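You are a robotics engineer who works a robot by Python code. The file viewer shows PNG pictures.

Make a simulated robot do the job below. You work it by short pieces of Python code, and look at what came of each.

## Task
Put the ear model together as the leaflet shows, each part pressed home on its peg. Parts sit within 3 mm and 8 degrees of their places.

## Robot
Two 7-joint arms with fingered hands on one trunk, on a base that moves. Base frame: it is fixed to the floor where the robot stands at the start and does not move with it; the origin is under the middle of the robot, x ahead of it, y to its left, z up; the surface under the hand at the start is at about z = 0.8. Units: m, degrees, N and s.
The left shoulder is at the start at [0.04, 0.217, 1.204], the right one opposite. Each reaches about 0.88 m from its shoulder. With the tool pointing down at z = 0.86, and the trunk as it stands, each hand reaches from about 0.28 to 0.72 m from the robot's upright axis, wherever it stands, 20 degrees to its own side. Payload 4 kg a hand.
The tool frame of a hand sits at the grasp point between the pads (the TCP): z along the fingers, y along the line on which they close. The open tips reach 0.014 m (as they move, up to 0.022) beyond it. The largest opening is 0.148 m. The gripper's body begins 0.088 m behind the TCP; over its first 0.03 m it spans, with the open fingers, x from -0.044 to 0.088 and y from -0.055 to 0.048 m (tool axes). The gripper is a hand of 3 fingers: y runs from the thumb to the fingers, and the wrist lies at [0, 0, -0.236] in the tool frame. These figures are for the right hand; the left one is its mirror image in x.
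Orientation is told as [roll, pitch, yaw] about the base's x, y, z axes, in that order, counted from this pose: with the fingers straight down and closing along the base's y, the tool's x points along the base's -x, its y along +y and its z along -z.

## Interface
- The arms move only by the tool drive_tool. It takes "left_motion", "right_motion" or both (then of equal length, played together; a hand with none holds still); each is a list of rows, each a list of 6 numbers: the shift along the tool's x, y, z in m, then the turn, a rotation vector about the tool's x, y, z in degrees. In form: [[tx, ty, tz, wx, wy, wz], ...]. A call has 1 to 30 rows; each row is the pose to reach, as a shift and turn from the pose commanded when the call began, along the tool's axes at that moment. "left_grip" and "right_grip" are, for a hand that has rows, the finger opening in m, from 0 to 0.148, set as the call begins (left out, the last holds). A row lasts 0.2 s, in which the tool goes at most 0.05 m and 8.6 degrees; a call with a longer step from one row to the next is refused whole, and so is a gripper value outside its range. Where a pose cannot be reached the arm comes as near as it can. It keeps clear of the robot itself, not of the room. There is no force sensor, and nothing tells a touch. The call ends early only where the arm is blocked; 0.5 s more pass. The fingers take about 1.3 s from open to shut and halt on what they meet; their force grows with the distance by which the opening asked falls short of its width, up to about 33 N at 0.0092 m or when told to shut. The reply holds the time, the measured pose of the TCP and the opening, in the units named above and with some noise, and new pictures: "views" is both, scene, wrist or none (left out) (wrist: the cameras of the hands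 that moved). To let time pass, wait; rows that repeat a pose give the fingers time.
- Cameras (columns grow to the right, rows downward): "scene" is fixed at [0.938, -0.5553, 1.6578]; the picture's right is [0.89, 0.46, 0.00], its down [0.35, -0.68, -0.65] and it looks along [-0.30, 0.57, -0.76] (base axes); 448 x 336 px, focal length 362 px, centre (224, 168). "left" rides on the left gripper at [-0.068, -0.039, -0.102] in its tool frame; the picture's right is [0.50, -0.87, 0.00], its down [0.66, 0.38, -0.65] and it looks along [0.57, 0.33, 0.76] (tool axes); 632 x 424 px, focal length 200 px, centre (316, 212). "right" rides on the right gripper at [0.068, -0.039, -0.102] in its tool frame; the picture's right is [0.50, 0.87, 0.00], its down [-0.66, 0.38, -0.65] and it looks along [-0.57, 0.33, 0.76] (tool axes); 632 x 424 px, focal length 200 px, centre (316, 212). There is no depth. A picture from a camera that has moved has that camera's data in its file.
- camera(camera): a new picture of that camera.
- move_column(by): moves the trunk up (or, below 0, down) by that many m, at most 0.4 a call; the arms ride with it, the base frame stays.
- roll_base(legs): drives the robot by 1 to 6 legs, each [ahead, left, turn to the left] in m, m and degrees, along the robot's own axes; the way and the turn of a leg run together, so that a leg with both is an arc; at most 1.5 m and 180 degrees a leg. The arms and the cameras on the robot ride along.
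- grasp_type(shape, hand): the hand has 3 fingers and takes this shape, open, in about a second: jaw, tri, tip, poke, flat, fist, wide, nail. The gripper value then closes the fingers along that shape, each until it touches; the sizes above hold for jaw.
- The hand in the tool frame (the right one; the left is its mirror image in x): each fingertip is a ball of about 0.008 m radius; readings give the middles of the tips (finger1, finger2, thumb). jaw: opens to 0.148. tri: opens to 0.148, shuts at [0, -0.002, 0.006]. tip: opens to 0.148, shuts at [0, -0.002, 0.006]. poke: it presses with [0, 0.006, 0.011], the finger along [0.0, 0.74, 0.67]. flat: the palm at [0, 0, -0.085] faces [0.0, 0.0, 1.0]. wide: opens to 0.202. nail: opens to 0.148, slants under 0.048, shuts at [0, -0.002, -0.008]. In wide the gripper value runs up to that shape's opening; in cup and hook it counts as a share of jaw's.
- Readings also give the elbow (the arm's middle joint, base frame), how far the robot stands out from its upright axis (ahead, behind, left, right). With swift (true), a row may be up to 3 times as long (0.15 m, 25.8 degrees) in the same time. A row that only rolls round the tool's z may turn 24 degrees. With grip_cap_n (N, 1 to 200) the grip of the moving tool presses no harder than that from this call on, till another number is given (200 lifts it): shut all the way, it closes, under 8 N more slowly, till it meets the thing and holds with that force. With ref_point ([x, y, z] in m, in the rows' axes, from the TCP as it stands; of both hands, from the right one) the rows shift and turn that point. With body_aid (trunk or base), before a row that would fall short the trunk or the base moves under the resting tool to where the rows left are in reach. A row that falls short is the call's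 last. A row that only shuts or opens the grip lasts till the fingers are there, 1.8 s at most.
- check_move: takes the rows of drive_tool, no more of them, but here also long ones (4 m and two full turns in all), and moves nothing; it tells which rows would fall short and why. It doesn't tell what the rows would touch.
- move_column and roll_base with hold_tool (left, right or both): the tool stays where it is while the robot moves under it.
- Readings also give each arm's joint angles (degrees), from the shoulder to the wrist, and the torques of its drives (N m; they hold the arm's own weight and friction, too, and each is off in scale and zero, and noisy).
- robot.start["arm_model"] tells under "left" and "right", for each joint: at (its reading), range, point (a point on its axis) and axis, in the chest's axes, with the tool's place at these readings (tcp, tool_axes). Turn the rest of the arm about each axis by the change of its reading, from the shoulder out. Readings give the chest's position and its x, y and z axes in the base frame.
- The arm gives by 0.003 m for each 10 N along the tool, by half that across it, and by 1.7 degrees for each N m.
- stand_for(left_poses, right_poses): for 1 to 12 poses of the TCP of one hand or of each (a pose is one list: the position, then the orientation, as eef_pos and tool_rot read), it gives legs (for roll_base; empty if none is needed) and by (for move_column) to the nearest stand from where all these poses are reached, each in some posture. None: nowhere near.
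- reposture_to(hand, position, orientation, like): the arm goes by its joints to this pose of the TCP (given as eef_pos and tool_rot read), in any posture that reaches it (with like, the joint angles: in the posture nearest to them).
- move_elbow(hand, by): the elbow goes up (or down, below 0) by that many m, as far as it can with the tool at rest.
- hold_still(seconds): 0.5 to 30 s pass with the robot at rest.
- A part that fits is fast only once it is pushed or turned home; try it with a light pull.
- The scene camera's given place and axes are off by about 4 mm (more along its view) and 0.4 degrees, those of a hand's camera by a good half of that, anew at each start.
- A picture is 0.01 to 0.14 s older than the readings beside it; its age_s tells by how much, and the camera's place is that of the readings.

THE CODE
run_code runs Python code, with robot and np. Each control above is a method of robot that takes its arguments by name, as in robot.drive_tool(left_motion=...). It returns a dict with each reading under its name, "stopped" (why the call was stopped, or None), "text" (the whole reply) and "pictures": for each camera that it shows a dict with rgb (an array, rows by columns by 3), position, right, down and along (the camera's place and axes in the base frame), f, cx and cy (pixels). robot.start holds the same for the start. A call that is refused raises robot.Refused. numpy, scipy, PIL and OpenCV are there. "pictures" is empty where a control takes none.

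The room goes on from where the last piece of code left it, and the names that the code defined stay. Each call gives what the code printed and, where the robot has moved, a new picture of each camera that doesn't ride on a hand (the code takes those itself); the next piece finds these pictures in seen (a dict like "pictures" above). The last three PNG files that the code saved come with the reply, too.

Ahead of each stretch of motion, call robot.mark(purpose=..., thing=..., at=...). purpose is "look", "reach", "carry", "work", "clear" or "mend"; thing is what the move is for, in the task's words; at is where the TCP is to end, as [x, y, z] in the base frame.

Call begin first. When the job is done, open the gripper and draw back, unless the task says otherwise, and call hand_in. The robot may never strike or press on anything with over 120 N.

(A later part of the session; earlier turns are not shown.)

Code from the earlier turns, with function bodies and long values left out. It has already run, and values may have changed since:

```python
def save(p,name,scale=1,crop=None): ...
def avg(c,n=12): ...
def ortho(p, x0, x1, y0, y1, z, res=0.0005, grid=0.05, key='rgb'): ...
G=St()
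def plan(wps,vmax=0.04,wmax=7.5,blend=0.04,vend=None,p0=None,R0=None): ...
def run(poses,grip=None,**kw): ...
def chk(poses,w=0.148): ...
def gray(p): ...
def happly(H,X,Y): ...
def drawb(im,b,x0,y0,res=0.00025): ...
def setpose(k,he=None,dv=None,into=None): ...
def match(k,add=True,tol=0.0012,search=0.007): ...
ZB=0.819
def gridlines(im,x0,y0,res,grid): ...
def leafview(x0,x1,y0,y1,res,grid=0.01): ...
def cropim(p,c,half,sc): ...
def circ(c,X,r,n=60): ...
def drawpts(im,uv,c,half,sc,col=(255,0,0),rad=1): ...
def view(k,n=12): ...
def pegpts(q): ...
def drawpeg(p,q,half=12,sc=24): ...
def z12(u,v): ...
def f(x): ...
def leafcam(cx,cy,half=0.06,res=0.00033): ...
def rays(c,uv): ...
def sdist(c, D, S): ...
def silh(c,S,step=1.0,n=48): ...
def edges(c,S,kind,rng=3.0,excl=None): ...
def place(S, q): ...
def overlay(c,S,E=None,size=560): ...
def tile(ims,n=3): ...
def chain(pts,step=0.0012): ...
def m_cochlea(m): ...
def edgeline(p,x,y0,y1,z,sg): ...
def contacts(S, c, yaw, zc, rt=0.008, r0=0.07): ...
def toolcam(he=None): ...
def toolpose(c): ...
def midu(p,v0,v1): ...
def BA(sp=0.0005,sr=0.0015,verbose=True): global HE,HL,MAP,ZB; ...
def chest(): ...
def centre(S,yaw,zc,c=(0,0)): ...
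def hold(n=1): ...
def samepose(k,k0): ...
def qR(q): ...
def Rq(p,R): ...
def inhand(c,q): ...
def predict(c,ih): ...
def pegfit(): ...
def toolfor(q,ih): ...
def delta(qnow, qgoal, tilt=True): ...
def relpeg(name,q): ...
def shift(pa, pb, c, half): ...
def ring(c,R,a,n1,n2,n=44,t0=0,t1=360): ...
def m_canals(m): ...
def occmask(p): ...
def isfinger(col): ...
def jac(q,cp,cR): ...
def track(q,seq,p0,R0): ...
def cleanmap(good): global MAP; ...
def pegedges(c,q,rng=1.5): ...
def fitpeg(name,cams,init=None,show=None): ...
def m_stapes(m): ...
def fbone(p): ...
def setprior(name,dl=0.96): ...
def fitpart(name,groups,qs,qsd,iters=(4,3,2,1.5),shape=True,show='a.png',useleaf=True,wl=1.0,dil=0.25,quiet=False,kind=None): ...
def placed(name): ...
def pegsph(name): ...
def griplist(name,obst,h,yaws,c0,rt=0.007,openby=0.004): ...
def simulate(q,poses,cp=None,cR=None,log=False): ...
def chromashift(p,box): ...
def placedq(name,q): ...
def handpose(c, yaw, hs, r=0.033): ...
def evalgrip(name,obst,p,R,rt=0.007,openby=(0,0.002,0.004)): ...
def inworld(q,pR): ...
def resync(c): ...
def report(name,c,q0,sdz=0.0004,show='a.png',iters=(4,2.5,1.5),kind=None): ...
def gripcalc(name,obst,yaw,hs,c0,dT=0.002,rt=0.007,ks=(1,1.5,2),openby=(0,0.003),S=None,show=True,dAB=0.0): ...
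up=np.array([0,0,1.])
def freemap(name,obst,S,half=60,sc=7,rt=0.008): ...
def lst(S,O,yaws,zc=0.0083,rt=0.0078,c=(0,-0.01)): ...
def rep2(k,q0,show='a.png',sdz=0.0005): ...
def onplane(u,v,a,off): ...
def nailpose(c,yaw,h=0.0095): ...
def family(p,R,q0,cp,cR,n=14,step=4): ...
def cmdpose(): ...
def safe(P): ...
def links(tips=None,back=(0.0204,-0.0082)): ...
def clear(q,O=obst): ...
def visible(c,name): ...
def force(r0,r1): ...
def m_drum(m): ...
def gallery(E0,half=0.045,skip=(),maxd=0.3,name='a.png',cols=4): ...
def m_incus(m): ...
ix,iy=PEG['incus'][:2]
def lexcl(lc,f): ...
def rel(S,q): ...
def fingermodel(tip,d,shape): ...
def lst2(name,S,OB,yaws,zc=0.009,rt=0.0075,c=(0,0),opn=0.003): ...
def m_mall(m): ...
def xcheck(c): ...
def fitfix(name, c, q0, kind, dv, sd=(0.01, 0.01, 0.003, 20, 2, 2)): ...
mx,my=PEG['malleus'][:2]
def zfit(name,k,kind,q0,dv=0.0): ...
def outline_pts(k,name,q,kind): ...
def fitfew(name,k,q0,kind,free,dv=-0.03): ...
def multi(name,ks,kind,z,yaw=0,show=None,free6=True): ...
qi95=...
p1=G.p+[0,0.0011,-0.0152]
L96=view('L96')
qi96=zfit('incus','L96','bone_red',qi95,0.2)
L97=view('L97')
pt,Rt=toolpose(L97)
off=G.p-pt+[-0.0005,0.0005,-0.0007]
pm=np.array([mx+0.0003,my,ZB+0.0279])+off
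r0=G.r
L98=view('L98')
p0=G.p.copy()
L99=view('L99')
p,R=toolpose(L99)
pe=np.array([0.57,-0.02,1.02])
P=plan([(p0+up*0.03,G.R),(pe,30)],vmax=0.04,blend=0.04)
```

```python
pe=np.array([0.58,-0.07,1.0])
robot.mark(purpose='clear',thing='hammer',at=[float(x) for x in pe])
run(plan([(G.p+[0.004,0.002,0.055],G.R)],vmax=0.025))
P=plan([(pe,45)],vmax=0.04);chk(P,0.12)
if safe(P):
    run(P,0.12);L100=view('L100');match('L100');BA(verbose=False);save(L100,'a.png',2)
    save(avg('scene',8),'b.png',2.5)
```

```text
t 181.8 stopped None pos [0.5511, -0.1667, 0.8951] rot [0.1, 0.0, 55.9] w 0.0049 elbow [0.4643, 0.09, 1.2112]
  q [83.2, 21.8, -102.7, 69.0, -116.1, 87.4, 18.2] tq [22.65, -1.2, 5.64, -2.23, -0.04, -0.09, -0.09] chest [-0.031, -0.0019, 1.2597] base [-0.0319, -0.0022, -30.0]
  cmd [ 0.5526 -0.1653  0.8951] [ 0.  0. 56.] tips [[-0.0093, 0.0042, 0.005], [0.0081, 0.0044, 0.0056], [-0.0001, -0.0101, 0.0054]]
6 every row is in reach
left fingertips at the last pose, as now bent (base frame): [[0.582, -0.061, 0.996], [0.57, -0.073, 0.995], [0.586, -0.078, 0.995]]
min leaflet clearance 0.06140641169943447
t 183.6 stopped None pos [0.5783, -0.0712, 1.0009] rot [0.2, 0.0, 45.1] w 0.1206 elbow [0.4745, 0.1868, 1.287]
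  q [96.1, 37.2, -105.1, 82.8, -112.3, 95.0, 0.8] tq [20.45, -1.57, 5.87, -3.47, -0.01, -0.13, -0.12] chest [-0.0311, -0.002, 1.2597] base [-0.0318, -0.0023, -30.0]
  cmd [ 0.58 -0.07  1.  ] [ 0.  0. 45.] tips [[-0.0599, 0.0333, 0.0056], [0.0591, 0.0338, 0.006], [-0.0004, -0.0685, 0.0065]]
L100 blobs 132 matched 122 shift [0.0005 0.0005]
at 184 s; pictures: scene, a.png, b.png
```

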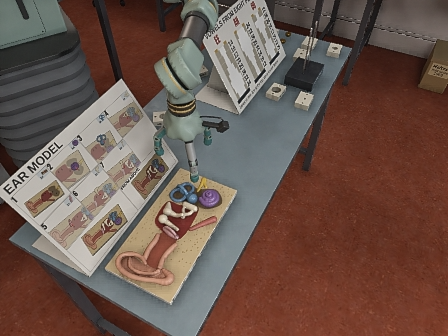

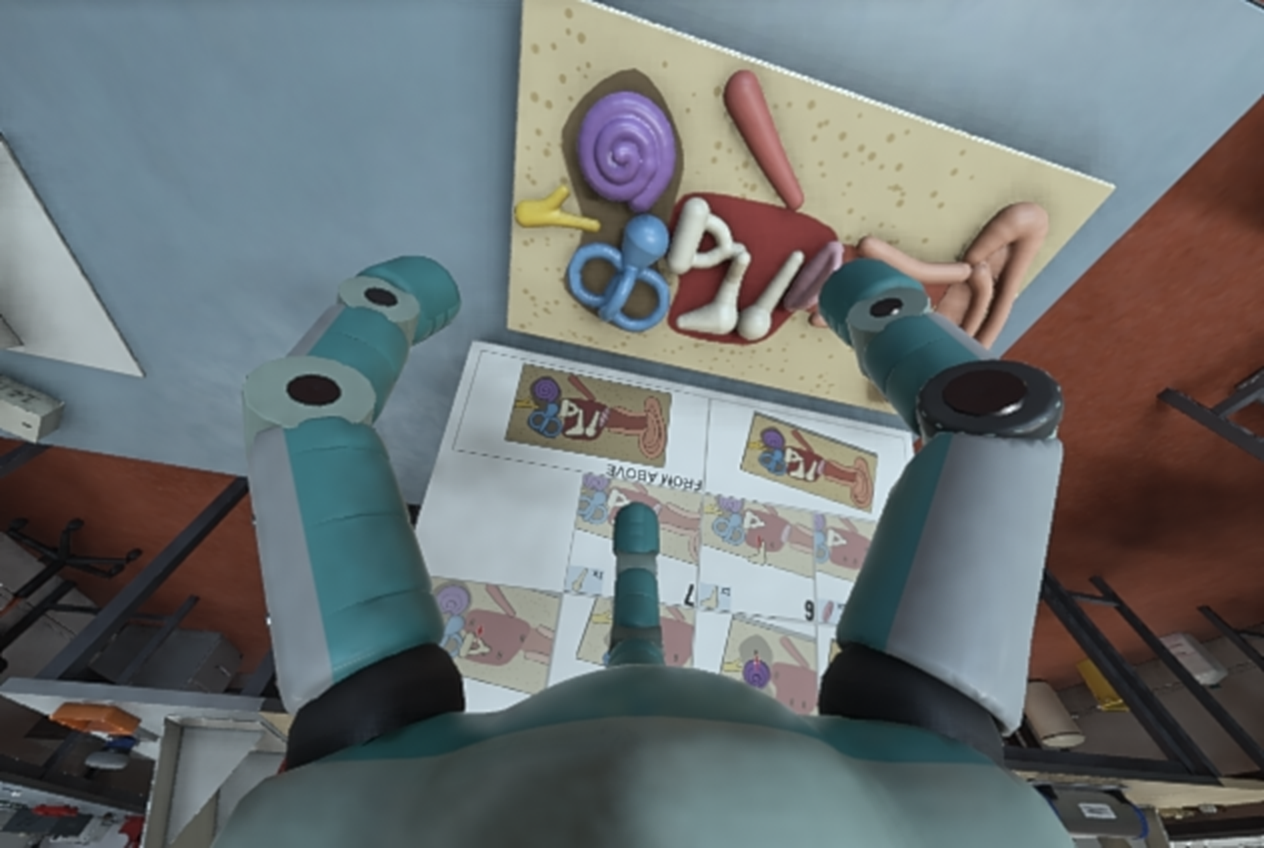

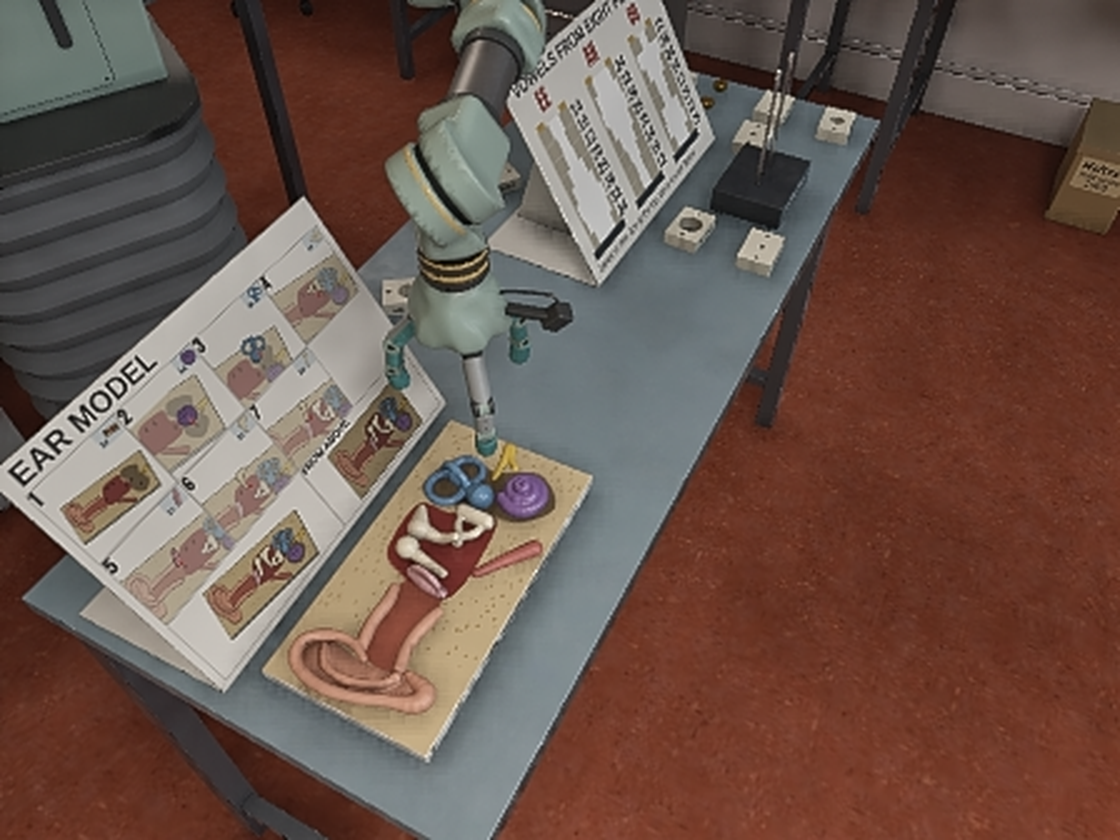

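```python
for n,ks,kind in (('cochlea',['L100','L54','L21'],'cochlea'),('canals',['L100','L54','L67','L95'],'canals'),('stapes',['L100','L95','L67','L54'],'bone_red'),('eardrum',['L100','L98','L63','L78'],'pink_red'),('incus',['L100','L95','L98'],'bone_red'),('malleus',['L100','L95','L98','L94'],'bone_red')):
    print(n,multi(n,ks,kind,0.0))
a=ortho(L100,0.49,0.68,-0.23,0.0,ZB+0.006,0.0003,None);b=leafview(0.49,0.68,-0.23,0.0,0.0003,None)
save(np.vstack([a,b[:,:a.shape[1]]]),'a.png')
s0=robot.start['pictures']['scene']['rgb'];s1=avg('scene',8)['rgb']
save(np.hstack([s0,s1]),'b.png',1.7)
```

```text
cochlea [0.91 0.21 0.15 0.03 0.41 0.24]
canals [ 1.23  0.45 -1.1   0.33 -0.54  0.49]
stapes [ 0.25  0.49 -0.63 -1.42  0.03  0.49]
eardrum [ 0.32  0.18 -0.06 -0.25 -0.18 -0.32]
incus [ 0.61  0.23 -0.38  0.29  0.47 -0.1 ]
malleus [ 0.46 -0.04  0.05  0.06 -2.58  0.53]
at 184 s; pictures: a.png, b.png
```

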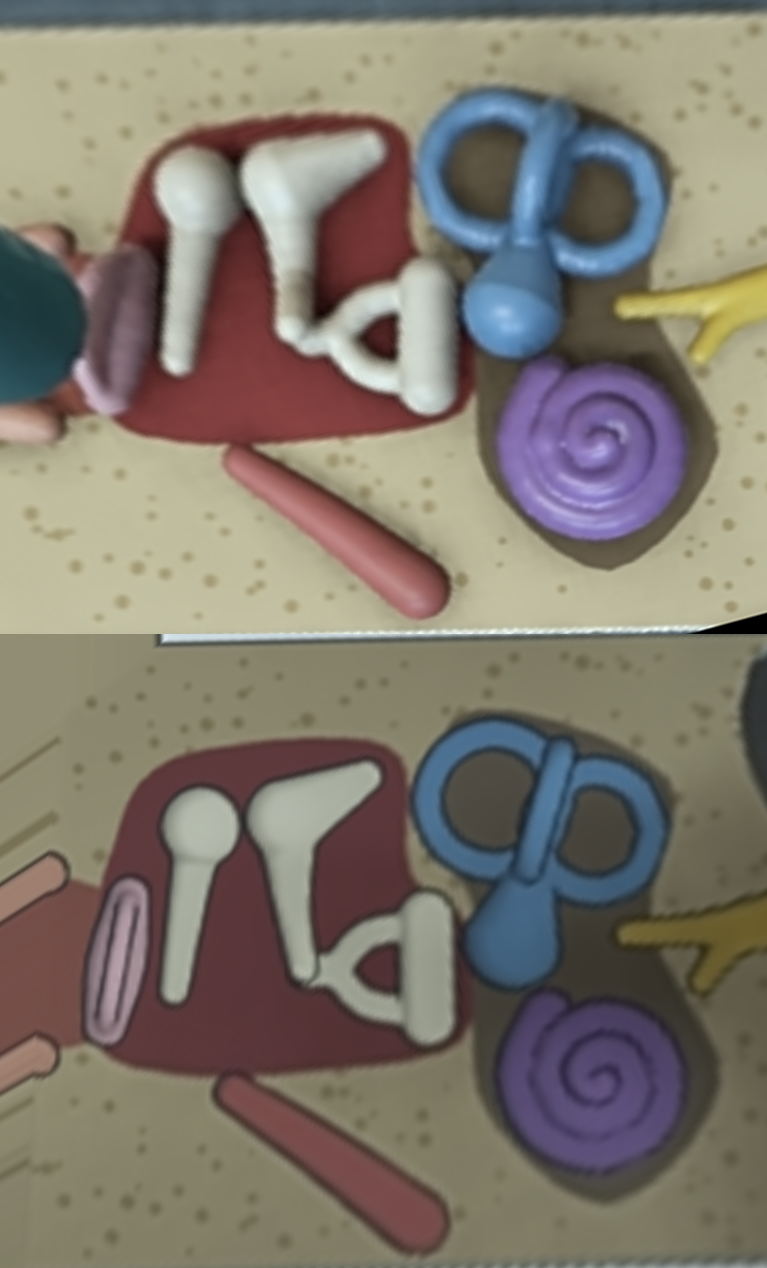

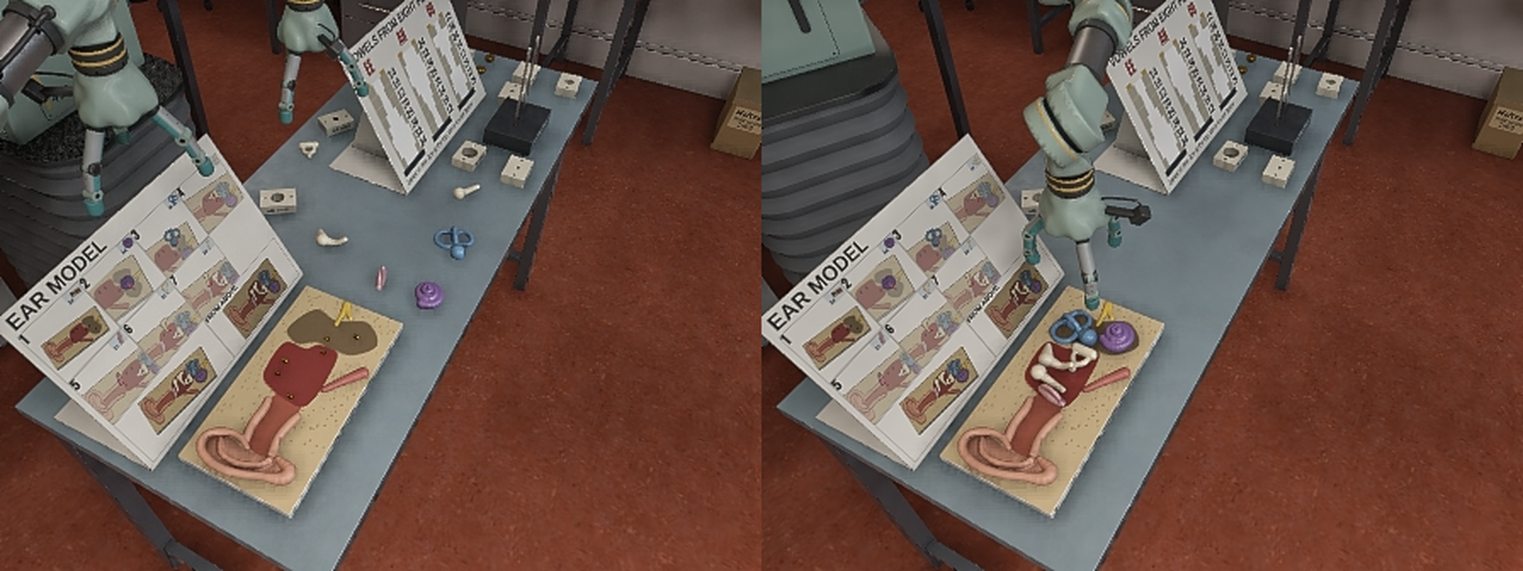

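Request:
hand_in()

```text
Handed in.
```

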